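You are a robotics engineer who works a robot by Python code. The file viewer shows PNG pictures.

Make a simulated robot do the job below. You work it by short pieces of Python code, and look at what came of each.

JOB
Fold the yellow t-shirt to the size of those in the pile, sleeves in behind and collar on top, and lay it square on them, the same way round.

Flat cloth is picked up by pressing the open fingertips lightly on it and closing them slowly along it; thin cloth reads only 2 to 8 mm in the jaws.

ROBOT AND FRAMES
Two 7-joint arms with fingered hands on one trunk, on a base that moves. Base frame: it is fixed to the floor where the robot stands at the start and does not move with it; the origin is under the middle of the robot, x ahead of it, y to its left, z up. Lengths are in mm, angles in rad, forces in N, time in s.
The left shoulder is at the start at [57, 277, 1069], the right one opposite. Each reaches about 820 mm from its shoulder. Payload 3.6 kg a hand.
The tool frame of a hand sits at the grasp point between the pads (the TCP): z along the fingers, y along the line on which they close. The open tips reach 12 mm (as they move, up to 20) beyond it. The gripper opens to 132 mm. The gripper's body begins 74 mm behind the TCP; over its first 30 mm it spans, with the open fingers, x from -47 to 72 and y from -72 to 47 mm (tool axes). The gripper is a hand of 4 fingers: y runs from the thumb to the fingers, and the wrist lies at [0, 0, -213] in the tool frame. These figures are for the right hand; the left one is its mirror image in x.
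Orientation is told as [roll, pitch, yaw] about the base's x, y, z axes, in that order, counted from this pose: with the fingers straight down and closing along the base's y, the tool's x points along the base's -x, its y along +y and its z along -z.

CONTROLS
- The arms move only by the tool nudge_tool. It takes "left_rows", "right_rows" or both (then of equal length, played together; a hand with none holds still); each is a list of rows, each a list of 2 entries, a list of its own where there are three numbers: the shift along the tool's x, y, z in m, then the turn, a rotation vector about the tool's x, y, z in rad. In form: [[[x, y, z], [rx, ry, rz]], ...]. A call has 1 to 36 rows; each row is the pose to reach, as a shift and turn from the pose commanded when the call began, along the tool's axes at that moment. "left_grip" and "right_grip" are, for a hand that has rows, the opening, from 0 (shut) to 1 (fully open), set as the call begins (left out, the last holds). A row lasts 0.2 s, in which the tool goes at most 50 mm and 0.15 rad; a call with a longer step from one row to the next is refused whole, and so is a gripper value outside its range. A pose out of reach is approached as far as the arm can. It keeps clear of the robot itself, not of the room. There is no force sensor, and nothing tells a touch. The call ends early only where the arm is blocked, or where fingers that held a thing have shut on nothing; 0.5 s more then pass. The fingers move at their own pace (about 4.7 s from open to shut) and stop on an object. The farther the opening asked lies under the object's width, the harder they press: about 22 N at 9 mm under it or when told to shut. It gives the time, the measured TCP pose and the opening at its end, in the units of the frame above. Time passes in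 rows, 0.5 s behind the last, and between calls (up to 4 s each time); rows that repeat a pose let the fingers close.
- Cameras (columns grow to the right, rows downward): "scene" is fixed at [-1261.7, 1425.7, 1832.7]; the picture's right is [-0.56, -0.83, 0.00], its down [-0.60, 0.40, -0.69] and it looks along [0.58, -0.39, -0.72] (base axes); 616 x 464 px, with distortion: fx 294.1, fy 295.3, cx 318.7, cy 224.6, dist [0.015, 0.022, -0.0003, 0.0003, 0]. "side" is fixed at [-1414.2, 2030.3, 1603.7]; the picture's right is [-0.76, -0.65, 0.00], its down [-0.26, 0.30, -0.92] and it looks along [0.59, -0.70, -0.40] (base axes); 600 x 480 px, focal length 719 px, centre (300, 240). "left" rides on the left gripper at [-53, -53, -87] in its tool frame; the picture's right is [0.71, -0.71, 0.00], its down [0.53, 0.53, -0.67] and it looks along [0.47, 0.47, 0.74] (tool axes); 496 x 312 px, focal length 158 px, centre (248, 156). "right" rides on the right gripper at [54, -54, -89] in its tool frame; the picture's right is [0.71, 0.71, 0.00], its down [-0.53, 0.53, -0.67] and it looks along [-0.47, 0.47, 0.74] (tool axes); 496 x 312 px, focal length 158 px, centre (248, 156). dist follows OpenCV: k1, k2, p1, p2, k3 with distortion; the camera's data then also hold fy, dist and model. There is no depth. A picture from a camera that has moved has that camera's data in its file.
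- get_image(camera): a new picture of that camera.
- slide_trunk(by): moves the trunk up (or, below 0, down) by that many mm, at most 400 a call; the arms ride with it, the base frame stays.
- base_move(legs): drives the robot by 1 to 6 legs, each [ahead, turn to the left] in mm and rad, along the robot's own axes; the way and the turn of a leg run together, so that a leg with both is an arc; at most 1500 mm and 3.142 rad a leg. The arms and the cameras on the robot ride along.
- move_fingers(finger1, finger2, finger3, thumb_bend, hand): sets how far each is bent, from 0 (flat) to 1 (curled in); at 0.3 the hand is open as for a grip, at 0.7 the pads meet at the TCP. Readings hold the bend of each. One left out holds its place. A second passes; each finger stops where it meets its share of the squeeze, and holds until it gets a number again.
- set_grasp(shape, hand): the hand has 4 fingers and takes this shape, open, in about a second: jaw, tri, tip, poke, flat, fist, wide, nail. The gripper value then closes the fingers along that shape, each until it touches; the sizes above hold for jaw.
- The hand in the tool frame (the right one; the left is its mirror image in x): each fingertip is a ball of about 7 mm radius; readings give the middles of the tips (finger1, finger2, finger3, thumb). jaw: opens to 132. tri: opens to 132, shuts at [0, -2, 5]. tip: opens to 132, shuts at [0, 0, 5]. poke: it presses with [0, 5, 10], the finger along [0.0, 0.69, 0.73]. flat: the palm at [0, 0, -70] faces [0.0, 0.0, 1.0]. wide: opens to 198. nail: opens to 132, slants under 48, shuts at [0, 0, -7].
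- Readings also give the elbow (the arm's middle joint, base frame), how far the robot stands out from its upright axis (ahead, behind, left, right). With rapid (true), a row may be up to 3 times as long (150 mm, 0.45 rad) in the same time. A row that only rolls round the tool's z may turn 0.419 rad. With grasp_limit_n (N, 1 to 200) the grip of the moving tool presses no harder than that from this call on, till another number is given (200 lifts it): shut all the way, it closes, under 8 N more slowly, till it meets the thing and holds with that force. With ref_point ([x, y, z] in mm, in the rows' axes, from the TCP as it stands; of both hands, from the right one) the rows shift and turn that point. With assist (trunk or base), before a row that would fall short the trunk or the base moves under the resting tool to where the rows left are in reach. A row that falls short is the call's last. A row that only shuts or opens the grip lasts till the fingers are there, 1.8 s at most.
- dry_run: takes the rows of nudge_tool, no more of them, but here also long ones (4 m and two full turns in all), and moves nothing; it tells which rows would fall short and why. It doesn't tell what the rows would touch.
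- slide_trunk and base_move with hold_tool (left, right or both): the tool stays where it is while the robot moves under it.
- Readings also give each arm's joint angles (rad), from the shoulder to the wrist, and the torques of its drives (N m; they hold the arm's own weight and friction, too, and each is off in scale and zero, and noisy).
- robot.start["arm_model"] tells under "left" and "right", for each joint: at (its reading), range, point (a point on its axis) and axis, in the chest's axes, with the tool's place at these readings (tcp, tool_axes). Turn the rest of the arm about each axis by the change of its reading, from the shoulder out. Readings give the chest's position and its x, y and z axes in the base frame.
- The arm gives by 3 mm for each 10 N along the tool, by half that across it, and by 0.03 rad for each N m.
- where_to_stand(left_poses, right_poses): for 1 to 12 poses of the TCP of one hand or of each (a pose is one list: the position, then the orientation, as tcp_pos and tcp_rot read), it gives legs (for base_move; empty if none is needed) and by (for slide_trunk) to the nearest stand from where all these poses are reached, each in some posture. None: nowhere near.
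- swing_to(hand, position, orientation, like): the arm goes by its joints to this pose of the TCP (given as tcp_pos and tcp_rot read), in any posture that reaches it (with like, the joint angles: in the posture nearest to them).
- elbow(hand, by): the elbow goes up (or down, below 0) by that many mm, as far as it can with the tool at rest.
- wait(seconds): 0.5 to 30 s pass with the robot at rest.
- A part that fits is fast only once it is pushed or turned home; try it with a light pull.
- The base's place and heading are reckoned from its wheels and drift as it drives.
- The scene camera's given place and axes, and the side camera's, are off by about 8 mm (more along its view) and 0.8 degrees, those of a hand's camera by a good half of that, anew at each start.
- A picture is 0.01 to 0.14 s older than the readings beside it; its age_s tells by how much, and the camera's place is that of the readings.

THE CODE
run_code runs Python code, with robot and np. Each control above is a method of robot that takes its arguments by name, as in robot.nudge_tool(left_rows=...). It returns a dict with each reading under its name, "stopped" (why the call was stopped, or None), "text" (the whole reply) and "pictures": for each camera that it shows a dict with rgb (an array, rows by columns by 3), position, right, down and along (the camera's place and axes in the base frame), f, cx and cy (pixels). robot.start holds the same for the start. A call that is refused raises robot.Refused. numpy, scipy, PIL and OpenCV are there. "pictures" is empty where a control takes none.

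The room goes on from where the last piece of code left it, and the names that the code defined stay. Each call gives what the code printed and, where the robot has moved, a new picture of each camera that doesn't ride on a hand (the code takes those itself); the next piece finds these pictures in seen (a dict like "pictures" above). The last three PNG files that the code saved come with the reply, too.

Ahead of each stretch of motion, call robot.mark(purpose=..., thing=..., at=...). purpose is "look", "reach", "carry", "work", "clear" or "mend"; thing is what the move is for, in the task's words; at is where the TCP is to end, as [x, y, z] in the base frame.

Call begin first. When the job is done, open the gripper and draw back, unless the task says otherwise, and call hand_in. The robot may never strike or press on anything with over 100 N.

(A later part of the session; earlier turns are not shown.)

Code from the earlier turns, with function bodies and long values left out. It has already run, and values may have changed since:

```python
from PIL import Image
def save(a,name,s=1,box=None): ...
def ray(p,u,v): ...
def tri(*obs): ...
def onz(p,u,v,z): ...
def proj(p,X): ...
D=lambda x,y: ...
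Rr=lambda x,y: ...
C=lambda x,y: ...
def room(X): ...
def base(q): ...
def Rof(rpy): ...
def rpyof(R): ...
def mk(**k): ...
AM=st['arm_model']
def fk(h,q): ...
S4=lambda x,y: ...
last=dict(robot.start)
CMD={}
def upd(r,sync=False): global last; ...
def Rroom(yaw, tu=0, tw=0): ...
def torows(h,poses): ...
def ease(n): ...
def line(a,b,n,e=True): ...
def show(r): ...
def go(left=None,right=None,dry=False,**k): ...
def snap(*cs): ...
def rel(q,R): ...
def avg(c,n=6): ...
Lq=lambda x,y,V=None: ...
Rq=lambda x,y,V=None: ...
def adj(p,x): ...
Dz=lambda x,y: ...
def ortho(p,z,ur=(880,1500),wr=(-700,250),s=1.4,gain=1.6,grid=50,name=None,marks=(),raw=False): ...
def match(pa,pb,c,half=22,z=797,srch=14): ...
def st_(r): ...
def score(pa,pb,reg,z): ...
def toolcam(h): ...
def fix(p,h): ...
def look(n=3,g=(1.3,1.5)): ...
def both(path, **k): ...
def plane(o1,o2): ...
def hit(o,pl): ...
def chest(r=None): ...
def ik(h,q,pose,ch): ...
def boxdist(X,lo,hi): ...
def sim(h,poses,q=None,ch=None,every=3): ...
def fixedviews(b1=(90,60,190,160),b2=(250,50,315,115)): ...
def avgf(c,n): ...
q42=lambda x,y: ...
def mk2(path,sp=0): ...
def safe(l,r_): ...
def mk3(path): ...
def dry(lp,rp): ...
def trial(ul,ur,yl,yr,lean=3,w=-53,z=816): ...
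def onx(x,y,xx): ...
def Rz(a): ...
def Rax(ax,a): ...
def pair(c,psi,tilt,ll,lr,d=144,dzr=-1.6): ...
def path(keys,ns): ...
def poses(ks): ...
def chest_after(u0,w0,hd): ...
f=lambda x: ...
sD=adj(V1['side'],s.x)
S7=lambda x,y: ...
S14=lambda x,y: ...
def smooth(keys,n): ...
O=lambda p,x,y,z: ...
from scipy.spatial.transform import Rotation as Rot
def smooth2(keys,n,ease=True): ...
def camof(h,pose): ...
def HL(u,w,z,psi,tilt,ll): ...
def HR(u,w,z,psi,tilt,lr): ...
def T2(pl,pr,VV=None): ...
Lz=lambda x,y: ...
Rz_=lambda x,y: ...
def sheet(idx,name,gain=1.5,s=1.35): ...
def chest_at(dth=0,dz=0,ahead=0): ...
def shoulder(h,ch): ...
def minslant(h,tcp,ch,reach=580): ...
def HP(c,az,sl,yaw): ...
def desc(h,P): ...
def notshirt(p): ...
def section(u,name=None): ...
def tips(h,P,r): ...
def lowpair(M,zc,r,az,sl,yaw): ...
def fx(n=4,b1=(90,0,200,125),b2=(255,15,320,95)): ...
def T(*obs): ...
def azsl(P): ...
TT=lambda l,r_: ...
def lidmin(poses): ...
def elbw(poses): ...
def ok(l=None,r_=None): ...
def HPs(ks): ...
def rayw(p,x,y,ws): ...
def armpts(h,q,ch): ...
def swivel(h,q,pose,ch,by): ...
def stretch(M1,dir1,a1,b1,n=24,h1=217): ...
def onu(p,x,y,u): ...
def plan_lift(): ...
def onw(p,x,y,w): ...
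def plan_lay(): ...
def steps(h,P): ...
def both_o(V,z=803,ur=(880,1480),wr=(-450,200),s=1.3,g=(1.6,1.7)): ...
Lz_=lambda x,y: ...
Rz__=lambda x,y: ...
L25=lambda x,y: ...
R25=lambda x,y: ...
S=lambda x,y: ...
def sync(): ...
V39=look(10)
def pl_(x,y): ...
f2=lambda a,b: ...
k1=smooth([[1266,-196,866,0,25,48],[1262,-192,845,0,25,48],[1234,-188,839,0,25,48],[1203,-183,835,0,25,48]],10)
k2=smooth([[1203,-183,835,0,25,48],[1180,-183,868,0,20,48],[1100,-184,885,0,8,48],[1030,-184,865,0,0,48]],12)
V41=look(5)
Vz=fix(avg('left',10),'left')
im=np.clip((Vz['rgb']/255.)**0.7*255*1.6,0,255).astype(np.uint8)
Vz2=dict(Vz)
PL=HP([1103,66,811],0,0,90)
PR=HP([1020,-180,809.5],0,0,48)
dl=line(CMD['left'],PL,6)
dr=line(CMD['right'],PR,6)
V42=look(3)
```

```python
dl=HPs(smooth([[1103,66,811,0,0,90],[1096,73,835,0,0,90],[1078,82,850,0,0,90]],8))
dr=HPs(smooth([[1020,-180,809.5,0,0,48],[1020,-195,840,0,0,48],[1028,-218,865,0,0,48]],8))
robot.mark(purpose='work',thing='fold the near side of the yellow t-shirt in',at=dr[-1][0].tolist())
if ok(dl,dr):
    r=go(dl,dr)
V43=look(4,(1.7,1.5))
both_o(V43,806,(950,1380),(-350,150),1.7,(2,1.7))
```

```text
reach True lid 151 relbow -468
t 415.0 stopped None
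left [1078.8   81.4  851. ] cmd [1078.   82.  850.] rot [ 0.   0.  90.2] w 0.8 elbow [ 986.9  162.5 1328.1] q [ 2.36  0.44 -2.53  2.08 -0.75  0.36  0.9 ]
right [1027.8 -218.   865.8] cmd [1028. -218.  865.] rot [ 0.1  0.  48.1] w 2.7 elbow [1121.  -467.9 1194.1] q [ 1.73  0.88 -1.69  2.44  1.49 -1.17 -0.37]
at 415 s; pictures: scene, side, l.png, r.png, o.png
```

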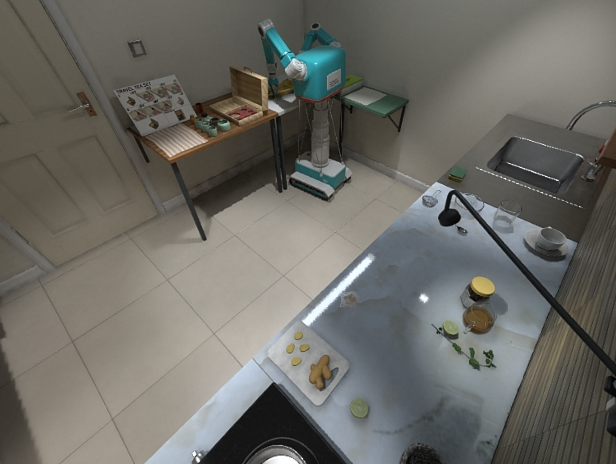

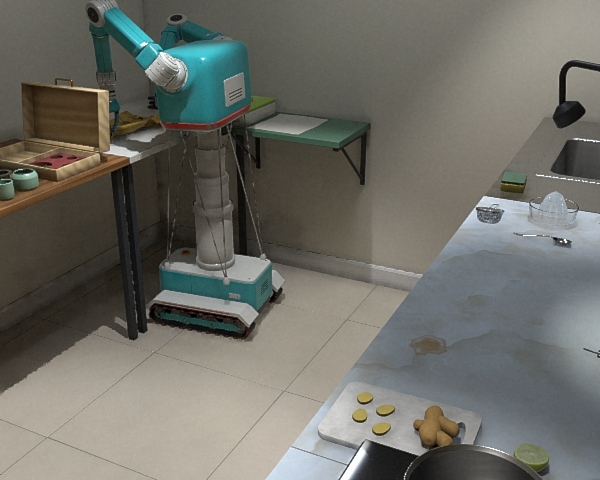

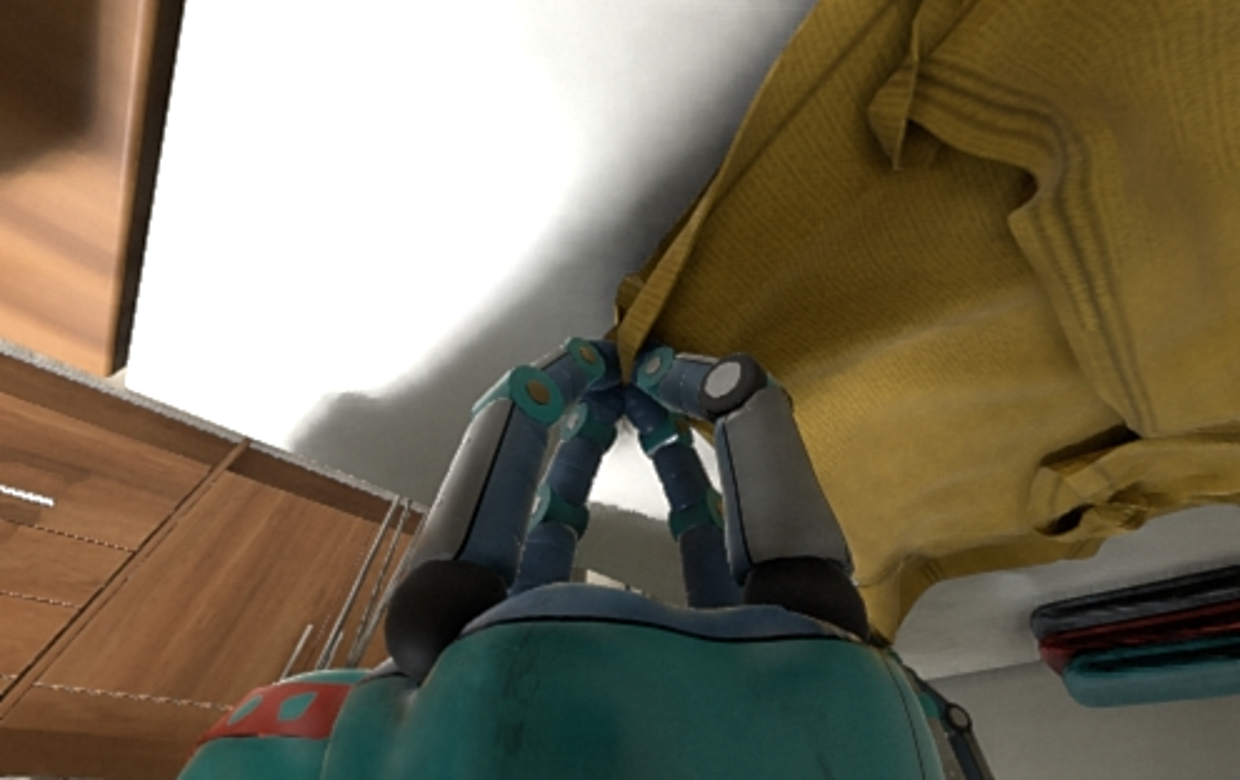

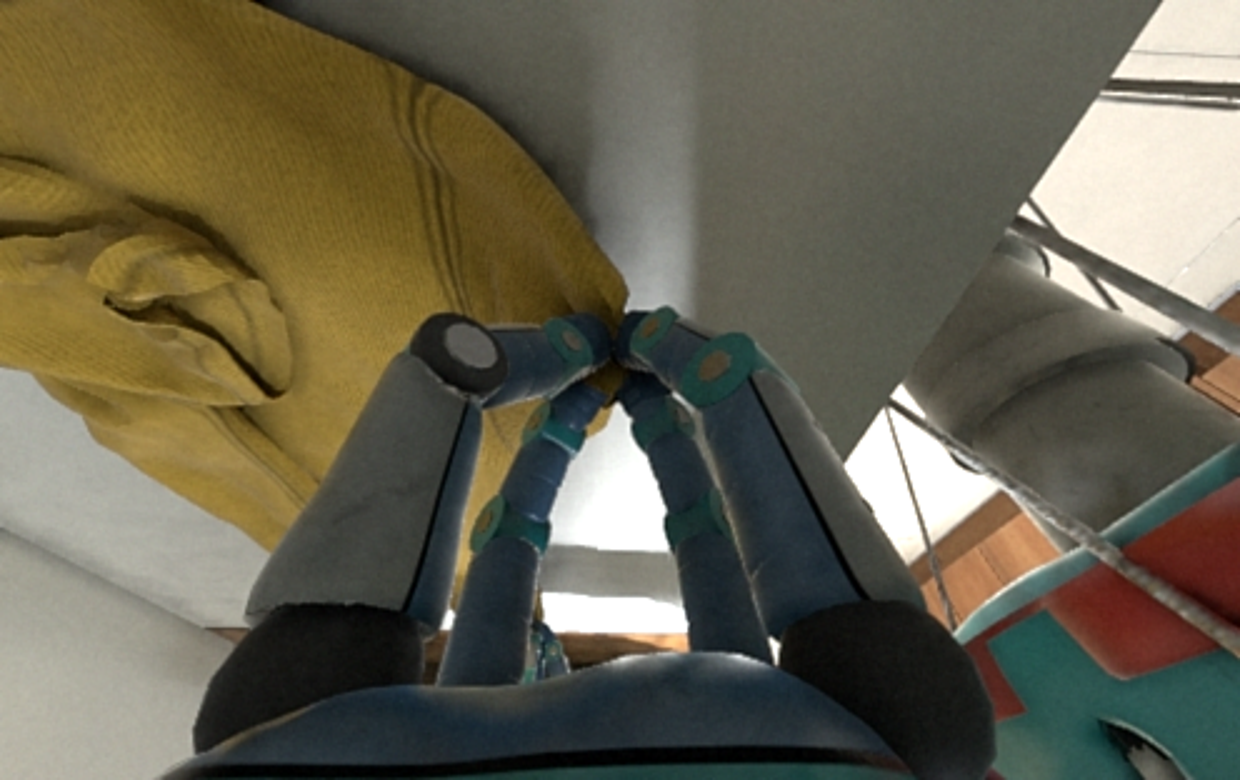

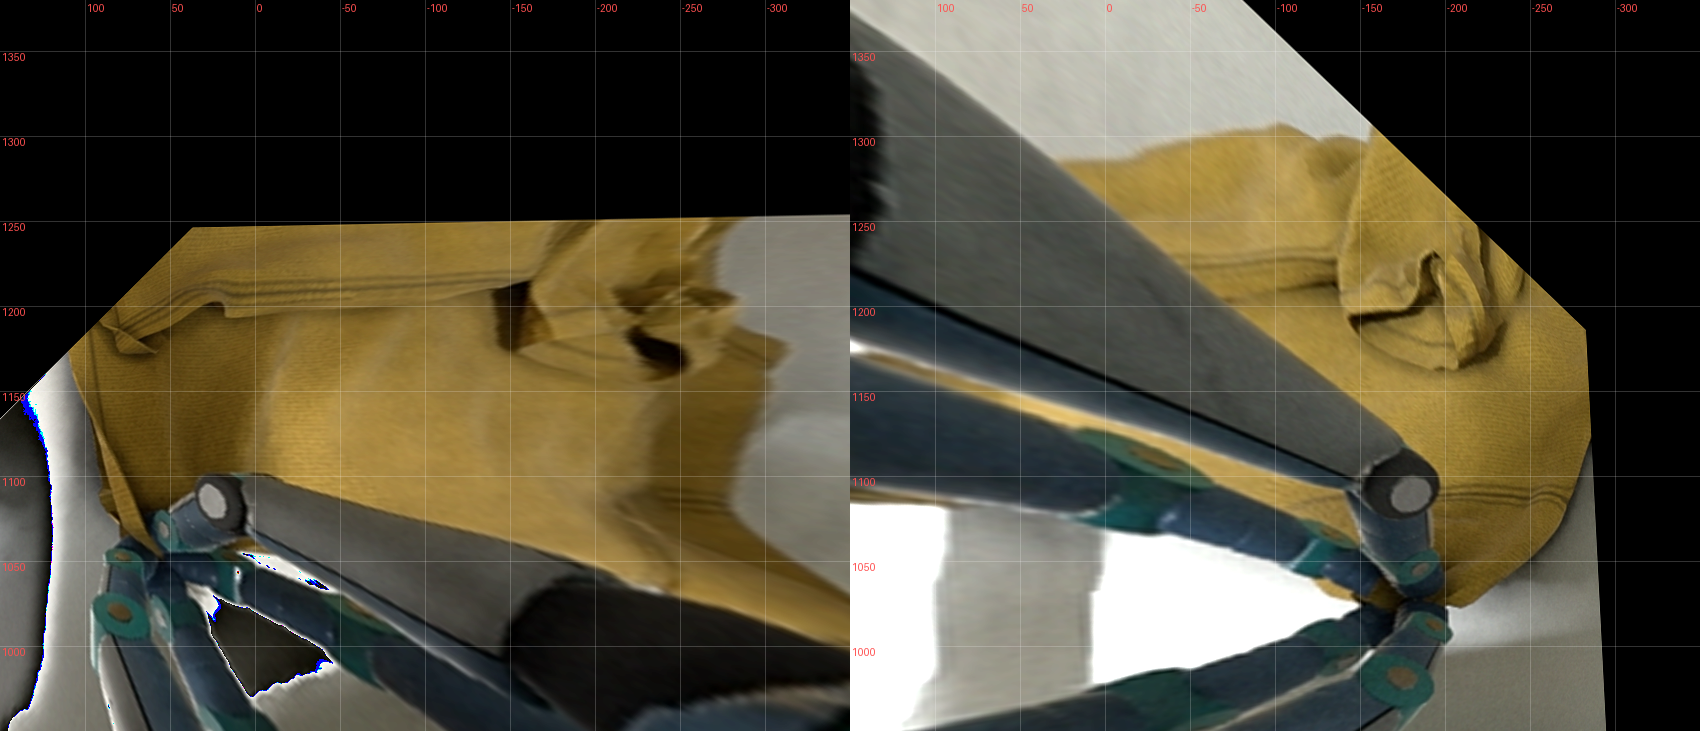

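```python
dl=HPs(smooth([[1078,82,850,0,0,90],[1082,85,858,0,0,90],[1092,88,862,0,0,90],[1103,90,858,0,0,90],[1110,91,848,0,0,90]],12))
dr=HPs(smooth([[1028,-218,865,0,0,48],[1070,-236,901,0,0,48],[1118,-240,913,0,0,48],[1165,-233,900,0,0,48],[1197,-228,872,0,0,48]],12))
print([round(np.linalg.norm(a[0]-b[0])) for a,b in zip(dl,dr)])
if ok(dl,dr):
    r=go(dl,dr)
V44=look(4,(1.7,1.5))
both_o(V44,812,(1000,1380),(-350,150),1.7,(1.5,1.7))
```

```text
[306, 310, 317, 325, 330, 333, 333, 332, 331, 331, 331, 332]
reach True lid 138 relbow -513
t 417.7 stopped None
left [1110.5   90.2  848.8] cmd [1110.   91.  848.] rot [ 0.  -0.1 90.1] w 0.8 elbow [ 996.7  181.7 1313.9] q [ 2.29  0.48 -2.51  1.96 -0.74  0.45  0.82]
right [1196.9 -228.   872.6] cmd [1197. -228.  872.] rot [ 0.1 -0.1 48.1] w 2.7 elbow [1115.8 -489.1 1184.1] q [ 1.67  0.94 -1.66  1.88  1.7  -1.22 -1.03]
at 418 s; pictures: scene, side, l.png, r.png, o.png
```

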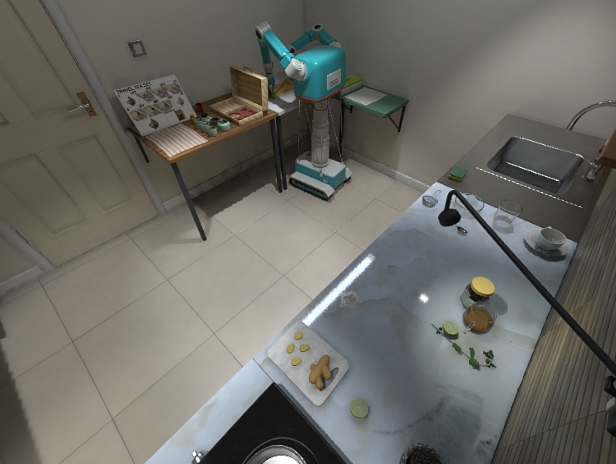

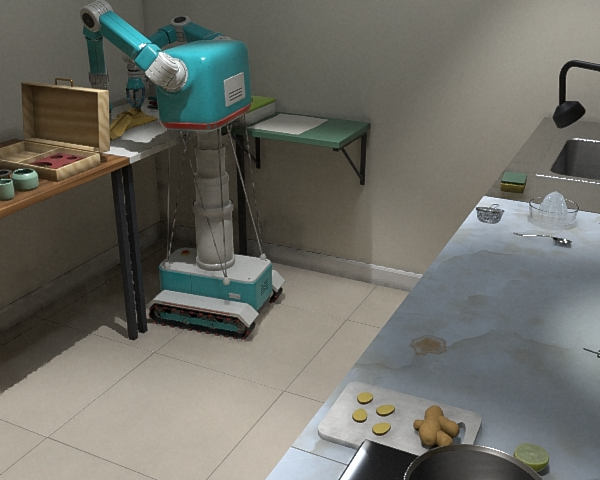

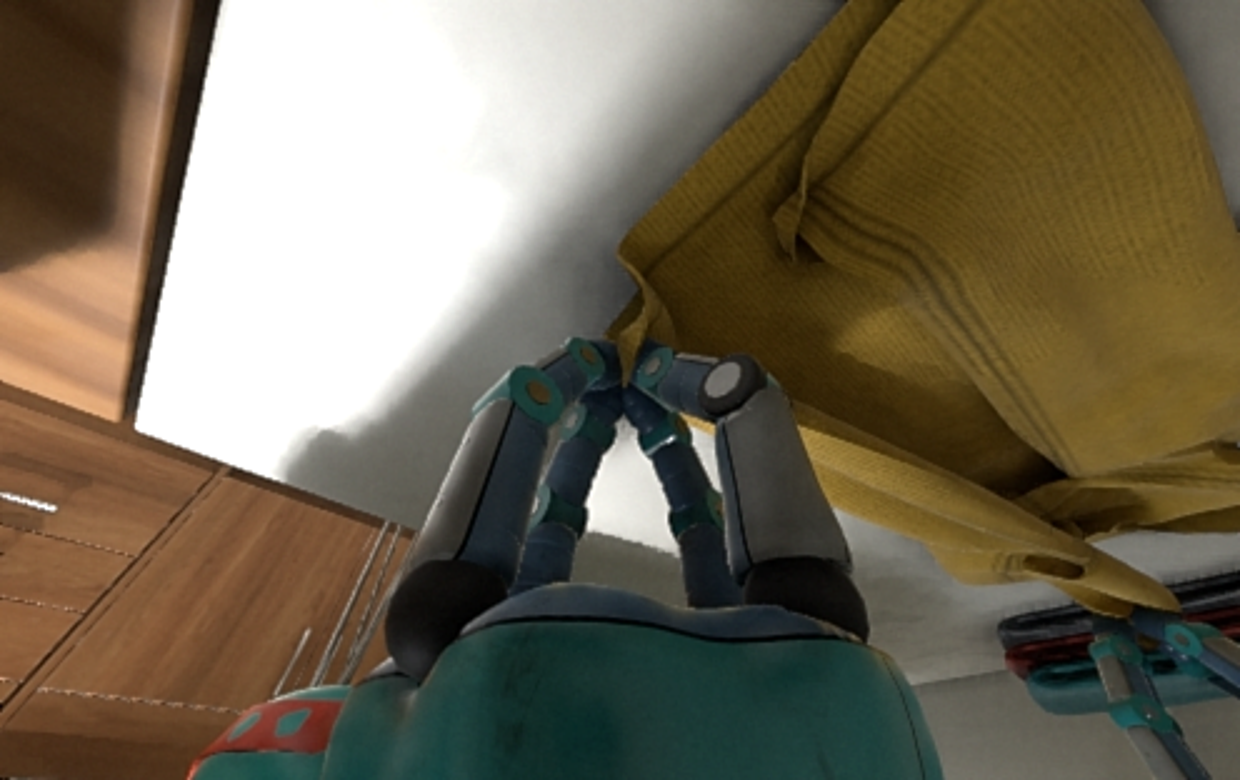

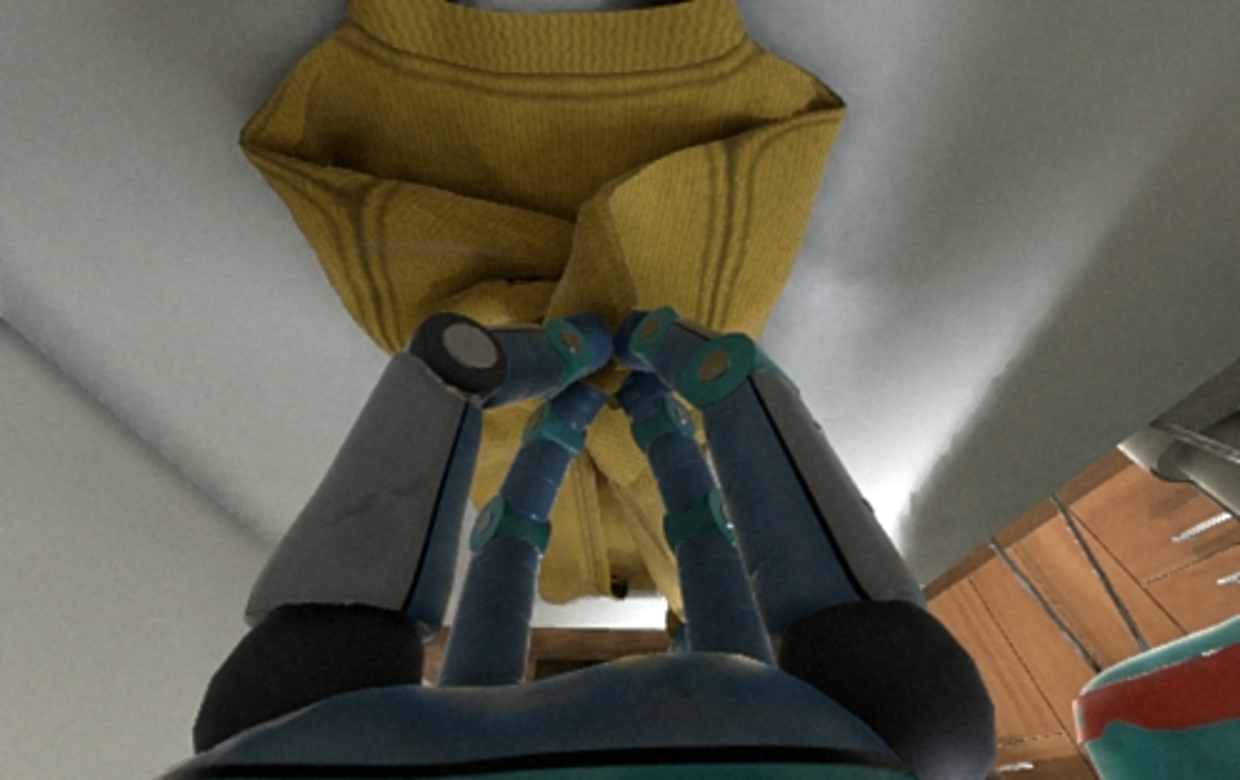

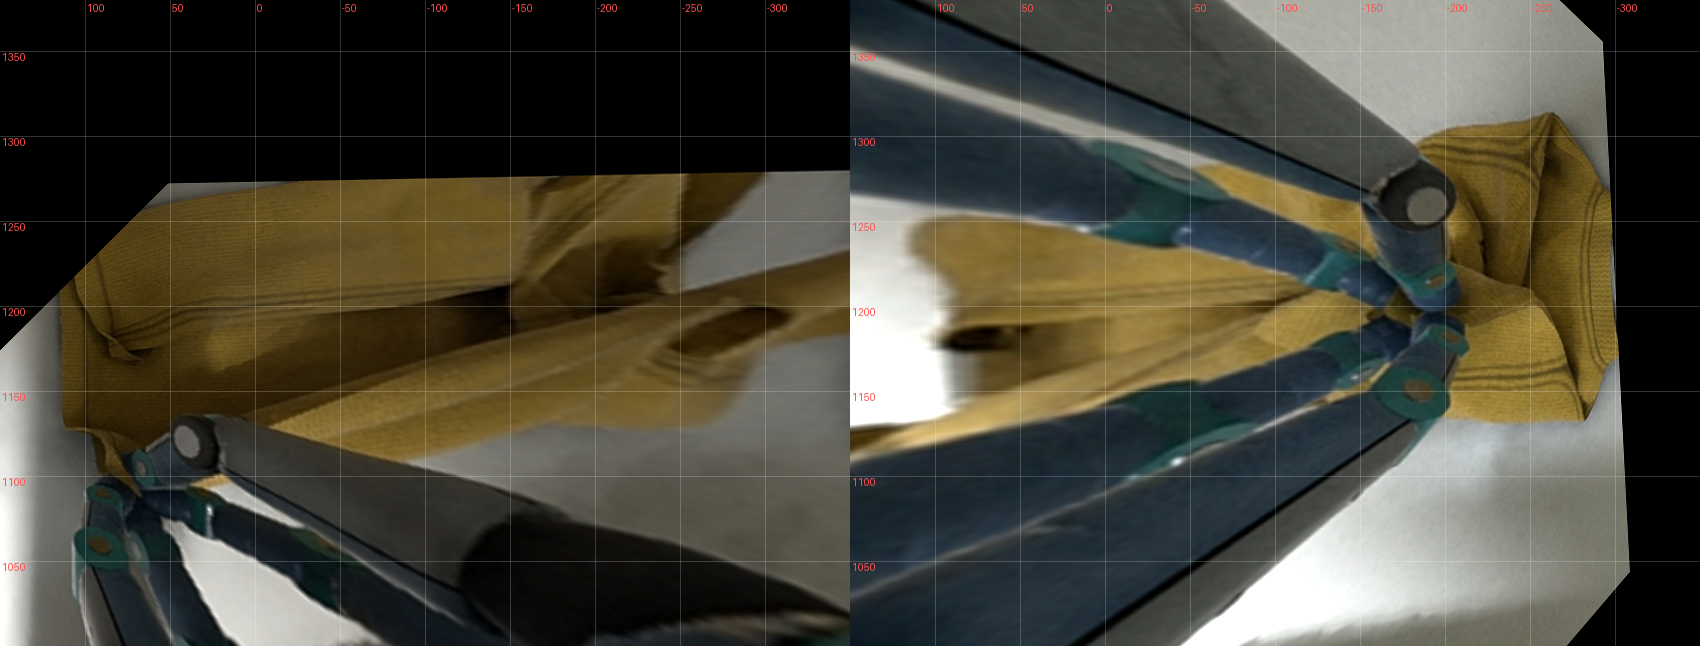

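```python
dl=line(CMD['left'],HP([1104,93,821],0,0,90),6)
dr=line(CMD['right'],HP([1210,-226,840],0,0,48),6)
if ok(dl,dr):
    r=go(dl,dr)
V45=look(4,(1.7,1.5))
both_o(V45,815,(1000,1380),(-350,150),1.7,(1.5,1.7))
```

```text
reach True lid 133 relbow -487
t 419.5 stopped None
left [1104.5   92.   821.6] cmd [1104.   93.  821.] rot [ 0.   0.  90.1] w 0.8 elbow [1007.6  170.7 1298.1] q [ 2.25  0.43 -2.55  1.96 -0.77  0.37  0.85]
right [1209.8 -225.5  840.6] cmd [1210. -226.  840.] rot [ 0.1 -0.1 48.2] w 2.7 elbow [1122.4 -478.4 1166.9] q [ 1.63  0.89 -1.71  1.81  1.66 -1.16 -1.06]
at 420 s; pictures: scene, side, l.png, r.png, o.png
```

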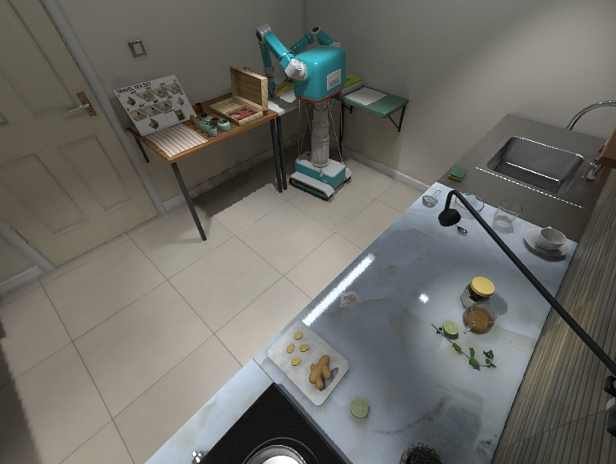

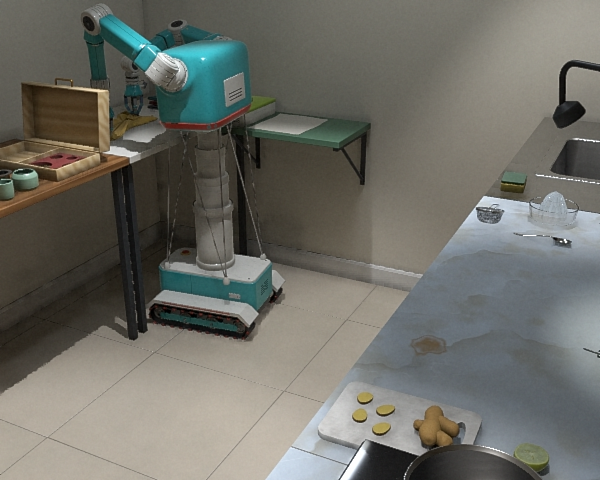

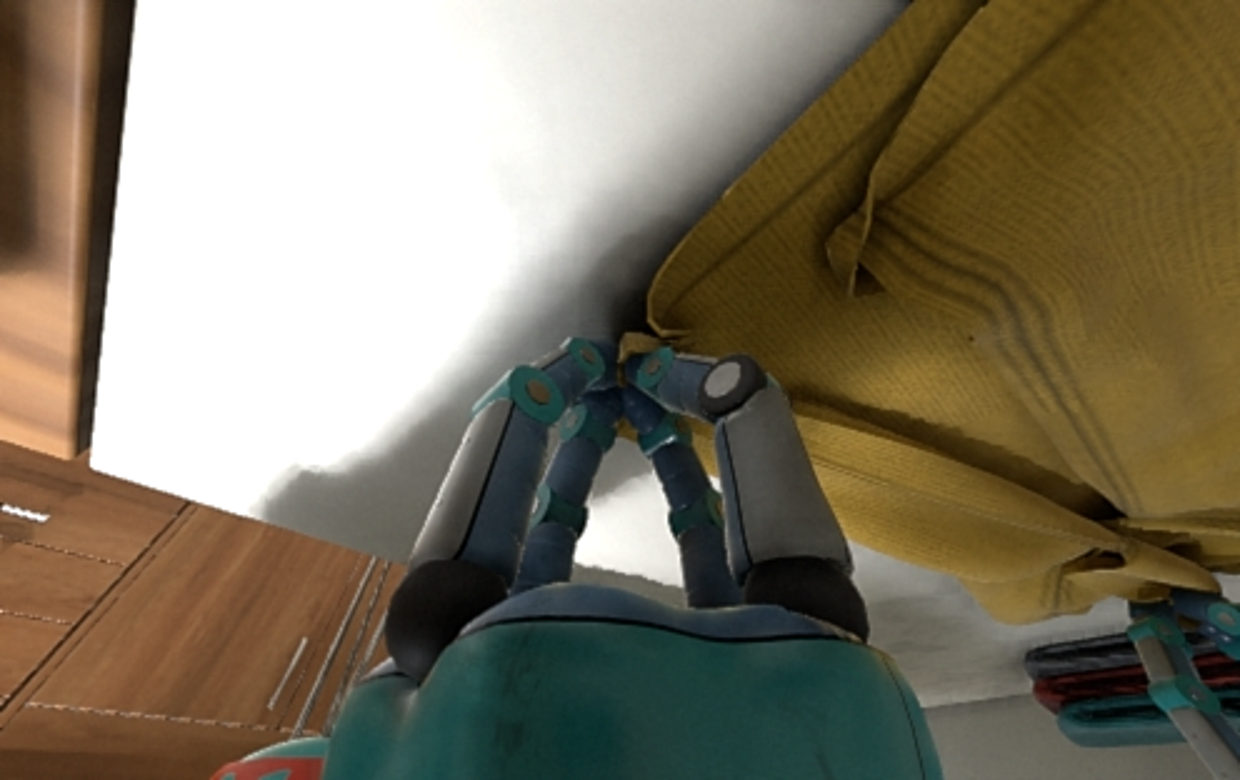

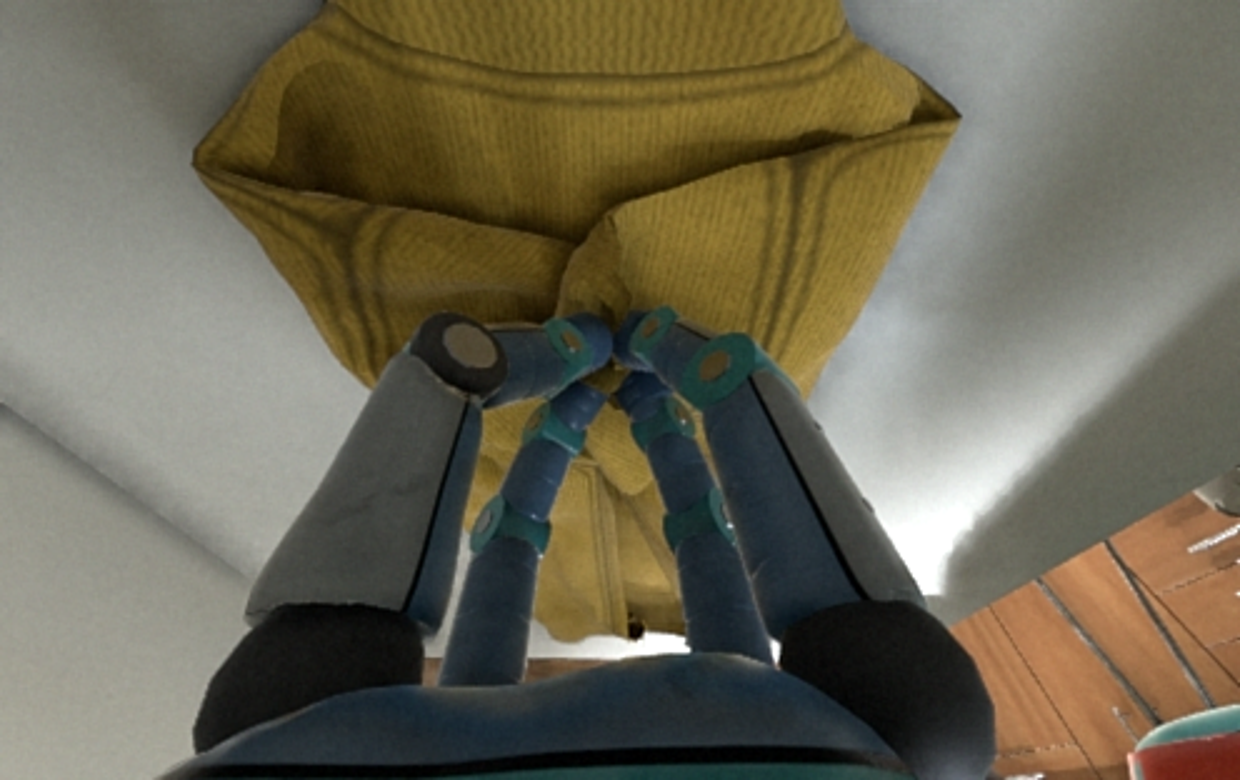

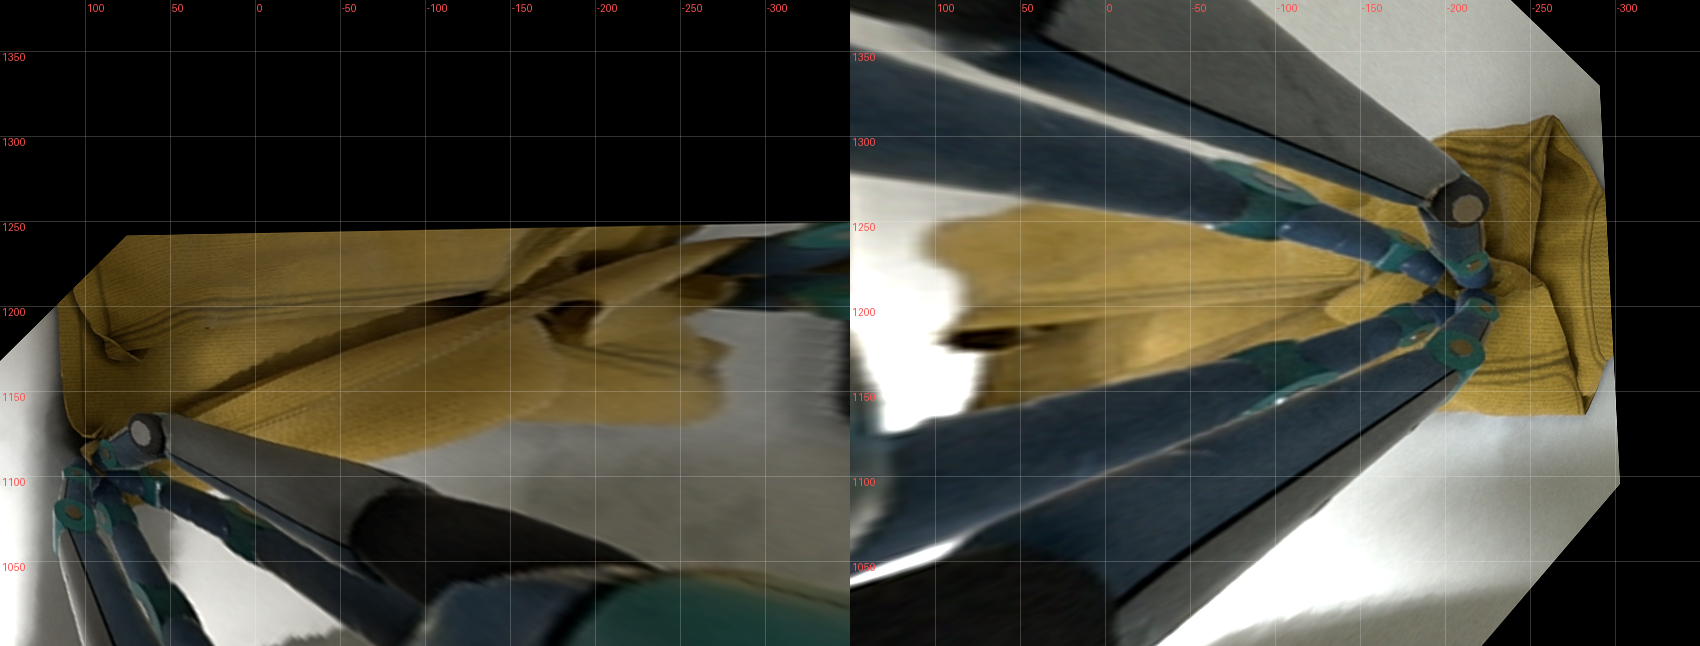

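```python
def plane(p,a,b):
    c,d1=ray(p,a[0]/2.5,a[1]/2.5);_,d2=ray(p,b[0]/2.5,b[1]/2.5);n=np.cross(d1,d2);n/=np.linalg.norm(n);return n,n@c
Ps=[plane(V39['right'],(905,322),(1210,440)),plane(V41['right'],(930,352),(1240,505)),plane(V43['right'],(890,402),(1240,640)),plane(V42['right'],(990,428),(1240,578))]
for z in (600,700,770,800,850,900):
    A=np.array([n[:2] for n,_ in Ps]);b=np.array([d-n[2]*z for n,d in Ps]);x,res,*_=np.linalg.lstsq(A,b,rcond=None);X=np.array([*x,z])
    b0=np.array(list(last['robot x, y, heading'][:2])+[0.])
    print(z,room(X),np.sqrt(res).round(1),[room(b0+Rot.from_euler('z',t).apply(X-b0)).round()[:2] for t in (.1,.17)])
print(room(onz(V39['right'],905/2.5,322/2.5,799)),room(onz(V43['right'],890/2.5,402/2.5,799)))
# reach test
rg=np.array(AM['right']['range']);print(rg.round(2))
for dth in (0,.08,.12,.17):
  for sl in (0,4):
    ch=chest_at(dth);q=np.array(last['right_joint angles'])
    for ps in line(CMD['right'],HP([1232,95,811],50,sl,0),12):q,e=ik('right',q,ps,ch)
    print(dth,sl,q.round(2),round(e,4))
```

```text
600 [873.4 -80.5 600. ] [6.5] [array([869., -67.]), array([865., -58.])]
700 [ 867.2 -109.3  700. ] [4.2] [array([866., -96.]), array([864., -87.])]
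770 [ 862.8 -129.5  770. ] [2.6] [array([ 863., -117.]), array([ 863., -108.])]
800 [ 861.  -138.1  800. ] [2.] [array([ 862., -125.]), array([ 862., -116.])]
850 [ 857.8 -152.6  850. ] [0.9] [array([ 861., -140.]), array([ 862., -131.])]
900 [ 854.7 -167.   900. ] [0.5] [array([ 859., -155.]), array([ 861., -146.])]
[ 883.4 -143.8  799. ] [ 884.  -150.5  799. ]
[[-1.15  2.97]
 [-0.4   2.57]
 [-2.57  2.57]
 [ 0.03  2.51]
 [-2.86  2.86]
 [-2.01  2.01]
 [-3.    3.  ]]
0 0 [ 1.66 -0.3  -1.58  0.24  1.83 -1.38 -0.58] 0.1135
0 4 [ 1.65 -0.31 -1.56  0.21  1.79 -1.31 -0.59] 0.0636
0.08 0 [ 1.65 -0.18 -1.61  0.36  1.83 -1.35 -0.5 ] 0.0405
0.08 4 [ 1.65 -0.17 -1.61  0.4   1.8  -1.28 -0.48] 0.0
0.12 0 [ 1.63 -0.24 -1.6   0.18  1.84 -1.38 -0.58] 0.0087
0.12 4 [ 1.64 -0.03 -1.62  0.61  1.79 -1.25 -0.36] 0.0
0.17 0 [ 1.63 -0.01 -1.63  0.58  1.83 -1.32 -0.37] 0.0
0.17 4 [ 1.64  0.08 -1.63  0.78  1.77 -1.22 -0.26] 0.0001
at 420 s; pictures: none, as the robot has not moved
```

```python
def cab(Ps):
  for z in (300,600,770,800,900):
    A=np.array([n[:2] for n,_ in Ps]);b=np.array([d-n[2]*z for n,d in Ps]);x,res,*_=np.linalg.lstsq(A,b,rcond=None);X=np.array([*x,z])
    b0=np.array(list(last['robot x, y, heading'][:2])+[0.])
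    print(z,room(X),np.sqrt(res).round(1),[room(b0+Rot.from_euler('z',t).apply(X-b0)).round()[:2] for t in (.1,.15)])
cab([plane(V39['right'],(1010,143),(1240,215)),plane(V41['right'],(1090,122),(1240,162)),plane(V43['right'],(1015,225),(1240,338)),plane(V42['right'],(1170,248),(1240,290))])
a=np.mean([robot.get_image(camera='side')['pictures']['side']['rgb'] for _ in range(6)],0)
Image.fromarray(np.clip(a*1.7,0,255).astype(np.uint8)).crop((100,90,310,350)).resize((840,1040),Image.BICUBIC).save('f.png')
im=np.clip(V39['right']['rgb']*1.3,0,255).astype(np.uint8)
Image.fromarray(im).crop((340,0,496,240)).resize((156*4,240*4),Image.BICUBIC).save('r.png')
```

```text
300 [ 831.3 -241.3  300. ] [27.3] [array([ 843., -231.]), array([ 848., -226.])]
600 [ 902.  -245.2  600. ] [2.9] [array([ 914., -228.]), array([ 919., -219.])]
770 [ 942.1 -247.4  770. ] [14.] [array([ 954., -226.]), array([ 959., -215.])]
800 [ 949.1 -247.8  800. ] [16.6] [array([ 961., -226.]), array([ 966., -214.])]
900 [ 972.7 -249.   900. ] [25.2] [array([ 984., -225.]), array([ 990., -212.])]
at 420 s; pictures: f.png, r.png
```

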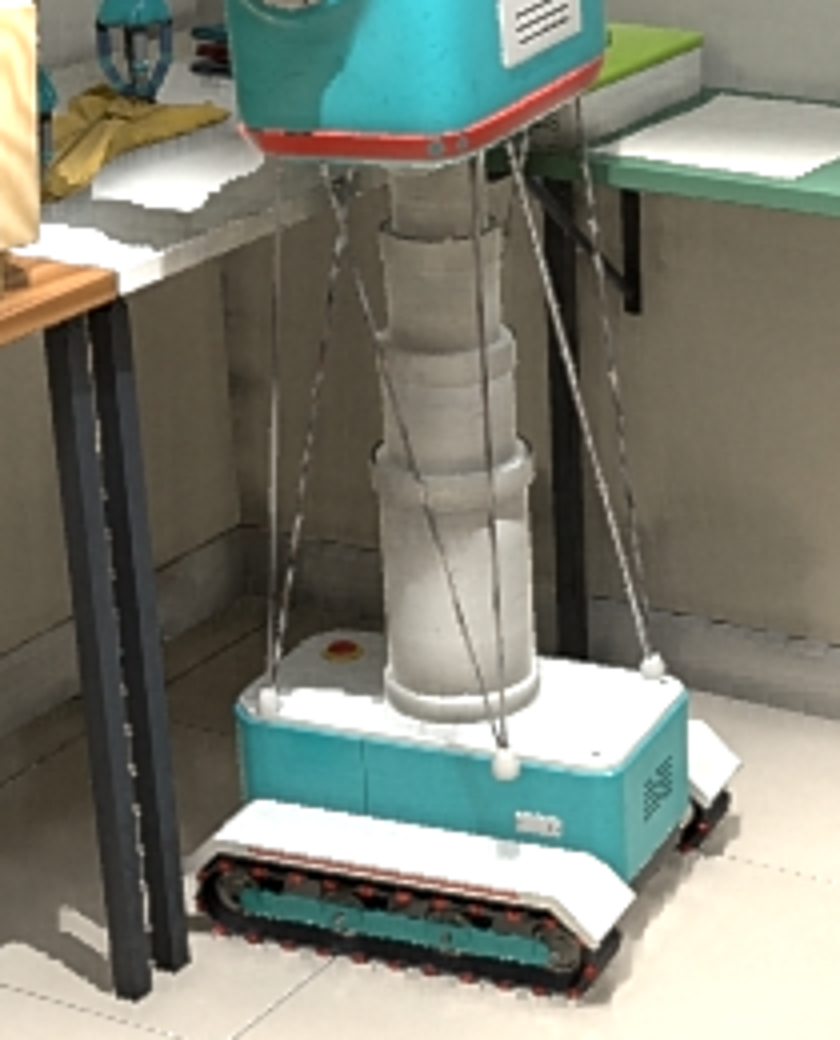

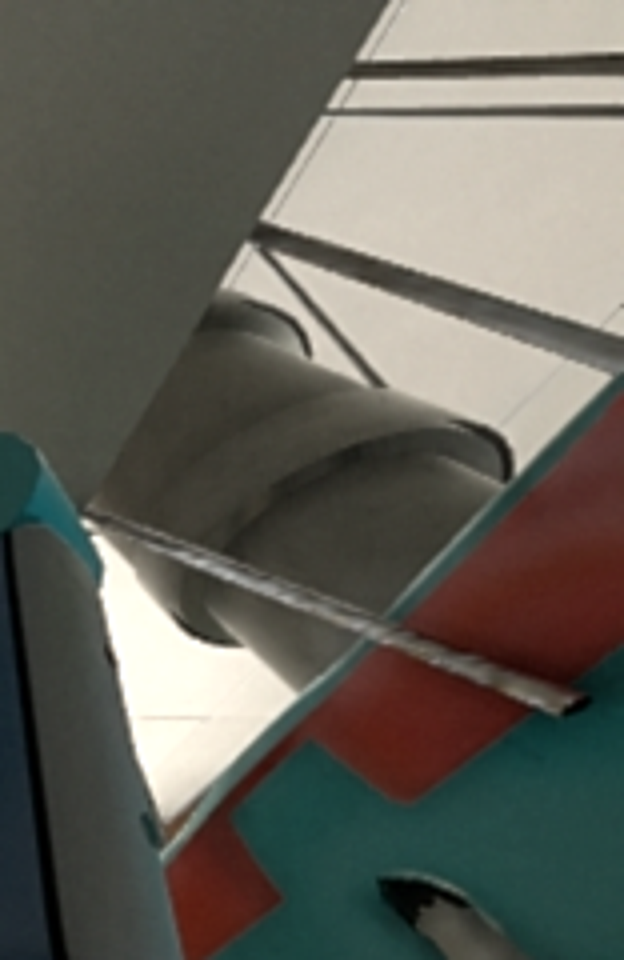

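```python
def save_crop(V,name):
    im=np.clip(V['right']['rgb']*1.2,0,255).astype(np.uint8);return Image.fromarray(im).crop((376,0,496,160)).resize((480,640),Image.BICUBIC)
I=Image.new('RGB',(1920,640))
for i,V in enumerate((V39,V41,V42,V43)):I.paste(save_crop(V,''),(480*i,0))
I.save('r.png')
cab([plane(V39['right'],(1010,143),(1240,215)),plane(V41['right'],(1090,122),(1240,162)),plane(V43['right'],(1015,225),(1240,338))])
for z in (260,280,300,320): print(room(onz(sD,100+268/4,90+700/4,z)))
for u in (820,835,850,865): print(onu(sD,100+278/4,90+165/4,u))
```

```text
300 [ 962.6 -262.6  300. ] [7.] [array([ 976., -239.]), array([ 982., -227.])]
600 [ 905.  -245.7  600. ] [2.8] [array([ 917., -228.]), array([ 922., -219.])]
770 [ 872.4 -236.1  770. ] [0.5] [array([ 883., -222.]), array([ 888., -214.])]
800 [ 866.7 -234.4  800. ] [0.] [array([ 878., -221.]), array([ 882., -213.])]
900 [ 847.5 -228.7  900. ] [1.4] [array([ 858., -217.]), array([ 863., -211.])]
[890.6  43.7 260. ]
[864.3  77.4 280. ]
[838.  111.1 300. ]
[811.6 144.8 320. ]
[820.  52. 865.]
[835.  32. 859.]
[850.  12. 852.]
[865.  -8. 846.]
at 420 s; pictures: r.png
```

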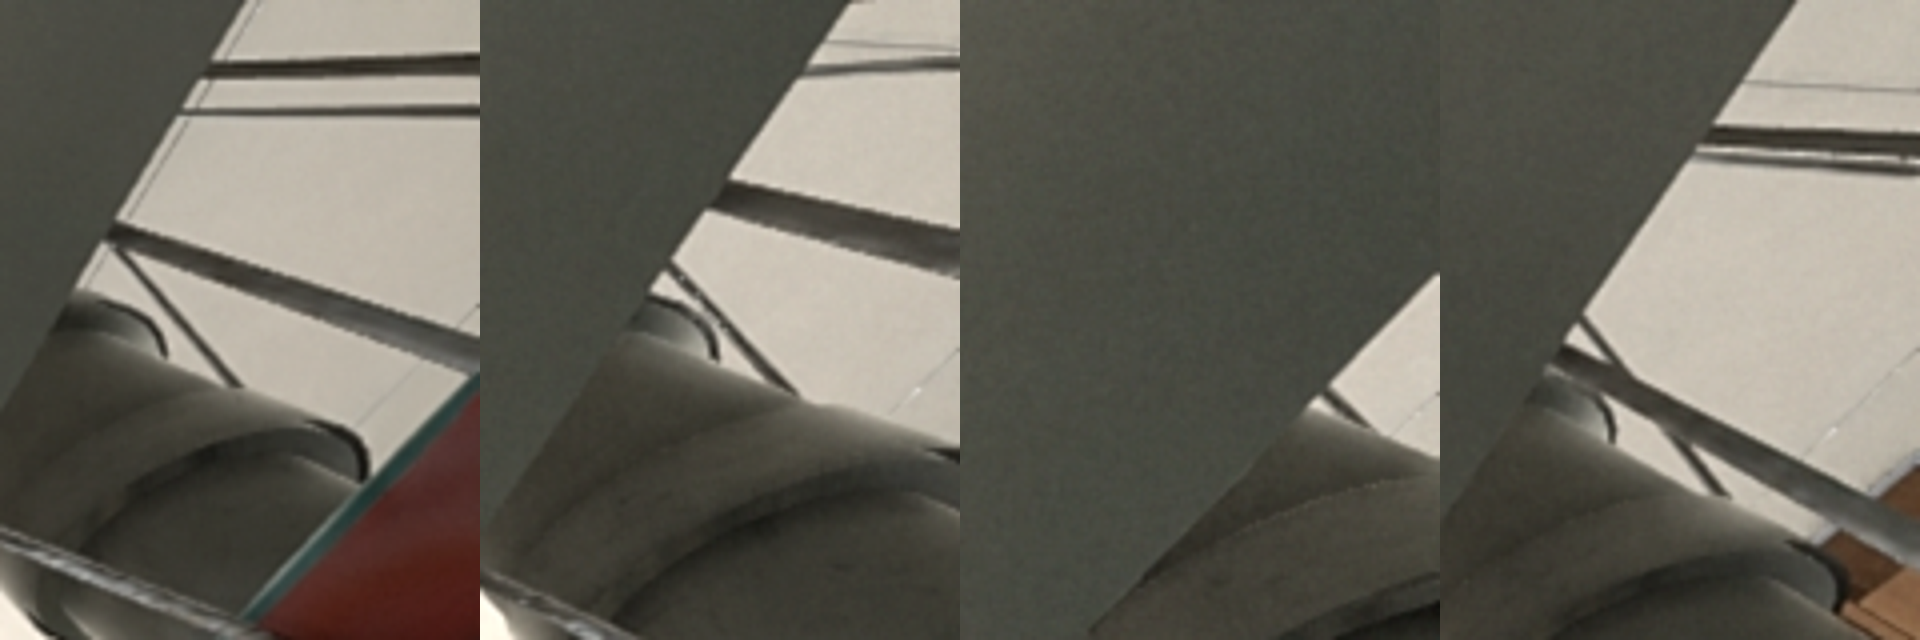

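```python
dr=line(CMD['right'],HP([1212,-227,821],0,0,48),4)
robot.mark(purpose='work',thing='slide the yellow t-shirt into reach for the cross fold',at=HP([1187,-299,820],0,0,48)[0].tolist())
if ok(None,dr):
    r=go(None,dr)
print(last['right_joint torques'],last['right_fingertips'])
```

```text
reach True lid 999 relbow -478
t 420.8 stopped None
left [1104.5   92.1  821.9] cmd [1104.   93.  821.] rot [ 0.   0.  90.1] w 0.8 elbow [1007.6  170.7 1298.1] q [ 2.25  0.43 -2.55  1.96 -0.77  0.37  0.85]
right [1211.6 -226.4  822.8] cmd [1212. -227.  821.] rot [ 0.1 -0.1 48.2] w 2.7 elbow [1124.8 -477.3 1156. ] q [ 1.6   0.88 -1.72  1.78  1.63 -1.14 -1.06]
[10.82, 5.23, 4.5, 0.37, -0.41, -0.31, 0.04] [[7.7, -0.7, 7.1], [0.1, 7.2, 6.5], [-8.9, -0.1, 5.0], [0.0, -8.6, 5.5]]
at 421 s; pictures: scene, side
```

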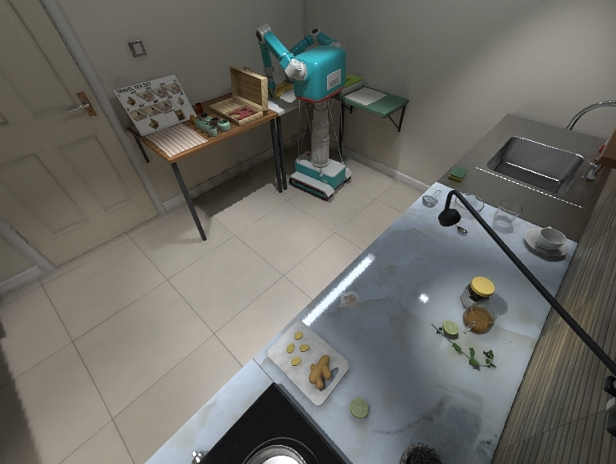

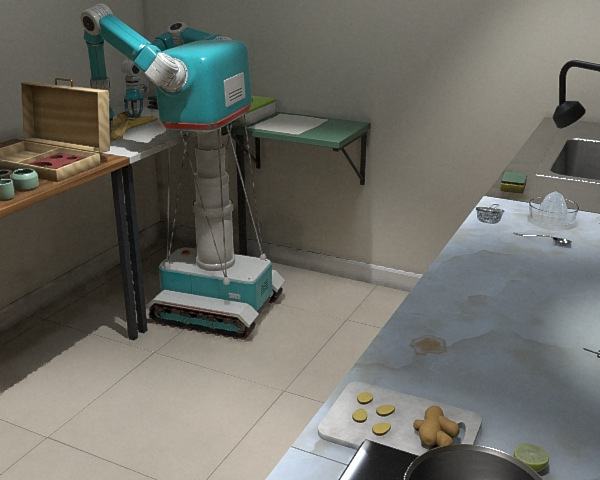

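```python
Va=look(2)
dr=line(CMD['right'],HP([1205,-247,820],0,0,48),4);dl=line(CMD['left'],HP([1104,80,821],0,0,90),4)
if ok(dl,dr):
    r=go(dl,dr)
Vb=look(2)
I=Image.new('RGB',(1240,780));I.paste(Image.fromarray(np.clip(Va['right']['rgb']*1.5,0,255).astype(np.uint8)).resize((620,390)),(0,0));I.paste(Image.fromarray(np.clip(Vb['right']['rgb']*1.5,0,255).astype(np.uint8)).resize((620,390)),(620,0))
I.paste(Image.fromarray(np.clip(Va['left']['rgb']*1.5,0,255).astype(np.uint8)).resize((620,390)),(0,390));I.paste(Image.fromarray(np.clip(Vb['left']['rgb']*1.5,0,255).astype(np.uint8)).resize((620,390)),(620,390));I.save('o.png')
```

```text
reach True lid 135 relbow -494
t 422.0 stopped None
left [1104.5   78.8  821.4] cmd [1104.   80.  821.] rot [ 0.  0. 90.] w 0.8 elbow [1008.1  160.4 1297.1] q [ 2.26  0.4  -2.53  1.95 -0.75  0.37  0.87]
right [1204.7 -246.2  822.2] cmd [1205. -247.  820.] rot [ 0.1 -0.2 48.2] w 2.7 elbow [1118.1 -496.2 1158. ] q [ 1.59  0.94 -1.72  1.85  1.61 -1.13 -1.06]
at 422 s; pictures: scene, side, l.png, r.png, o.png
```

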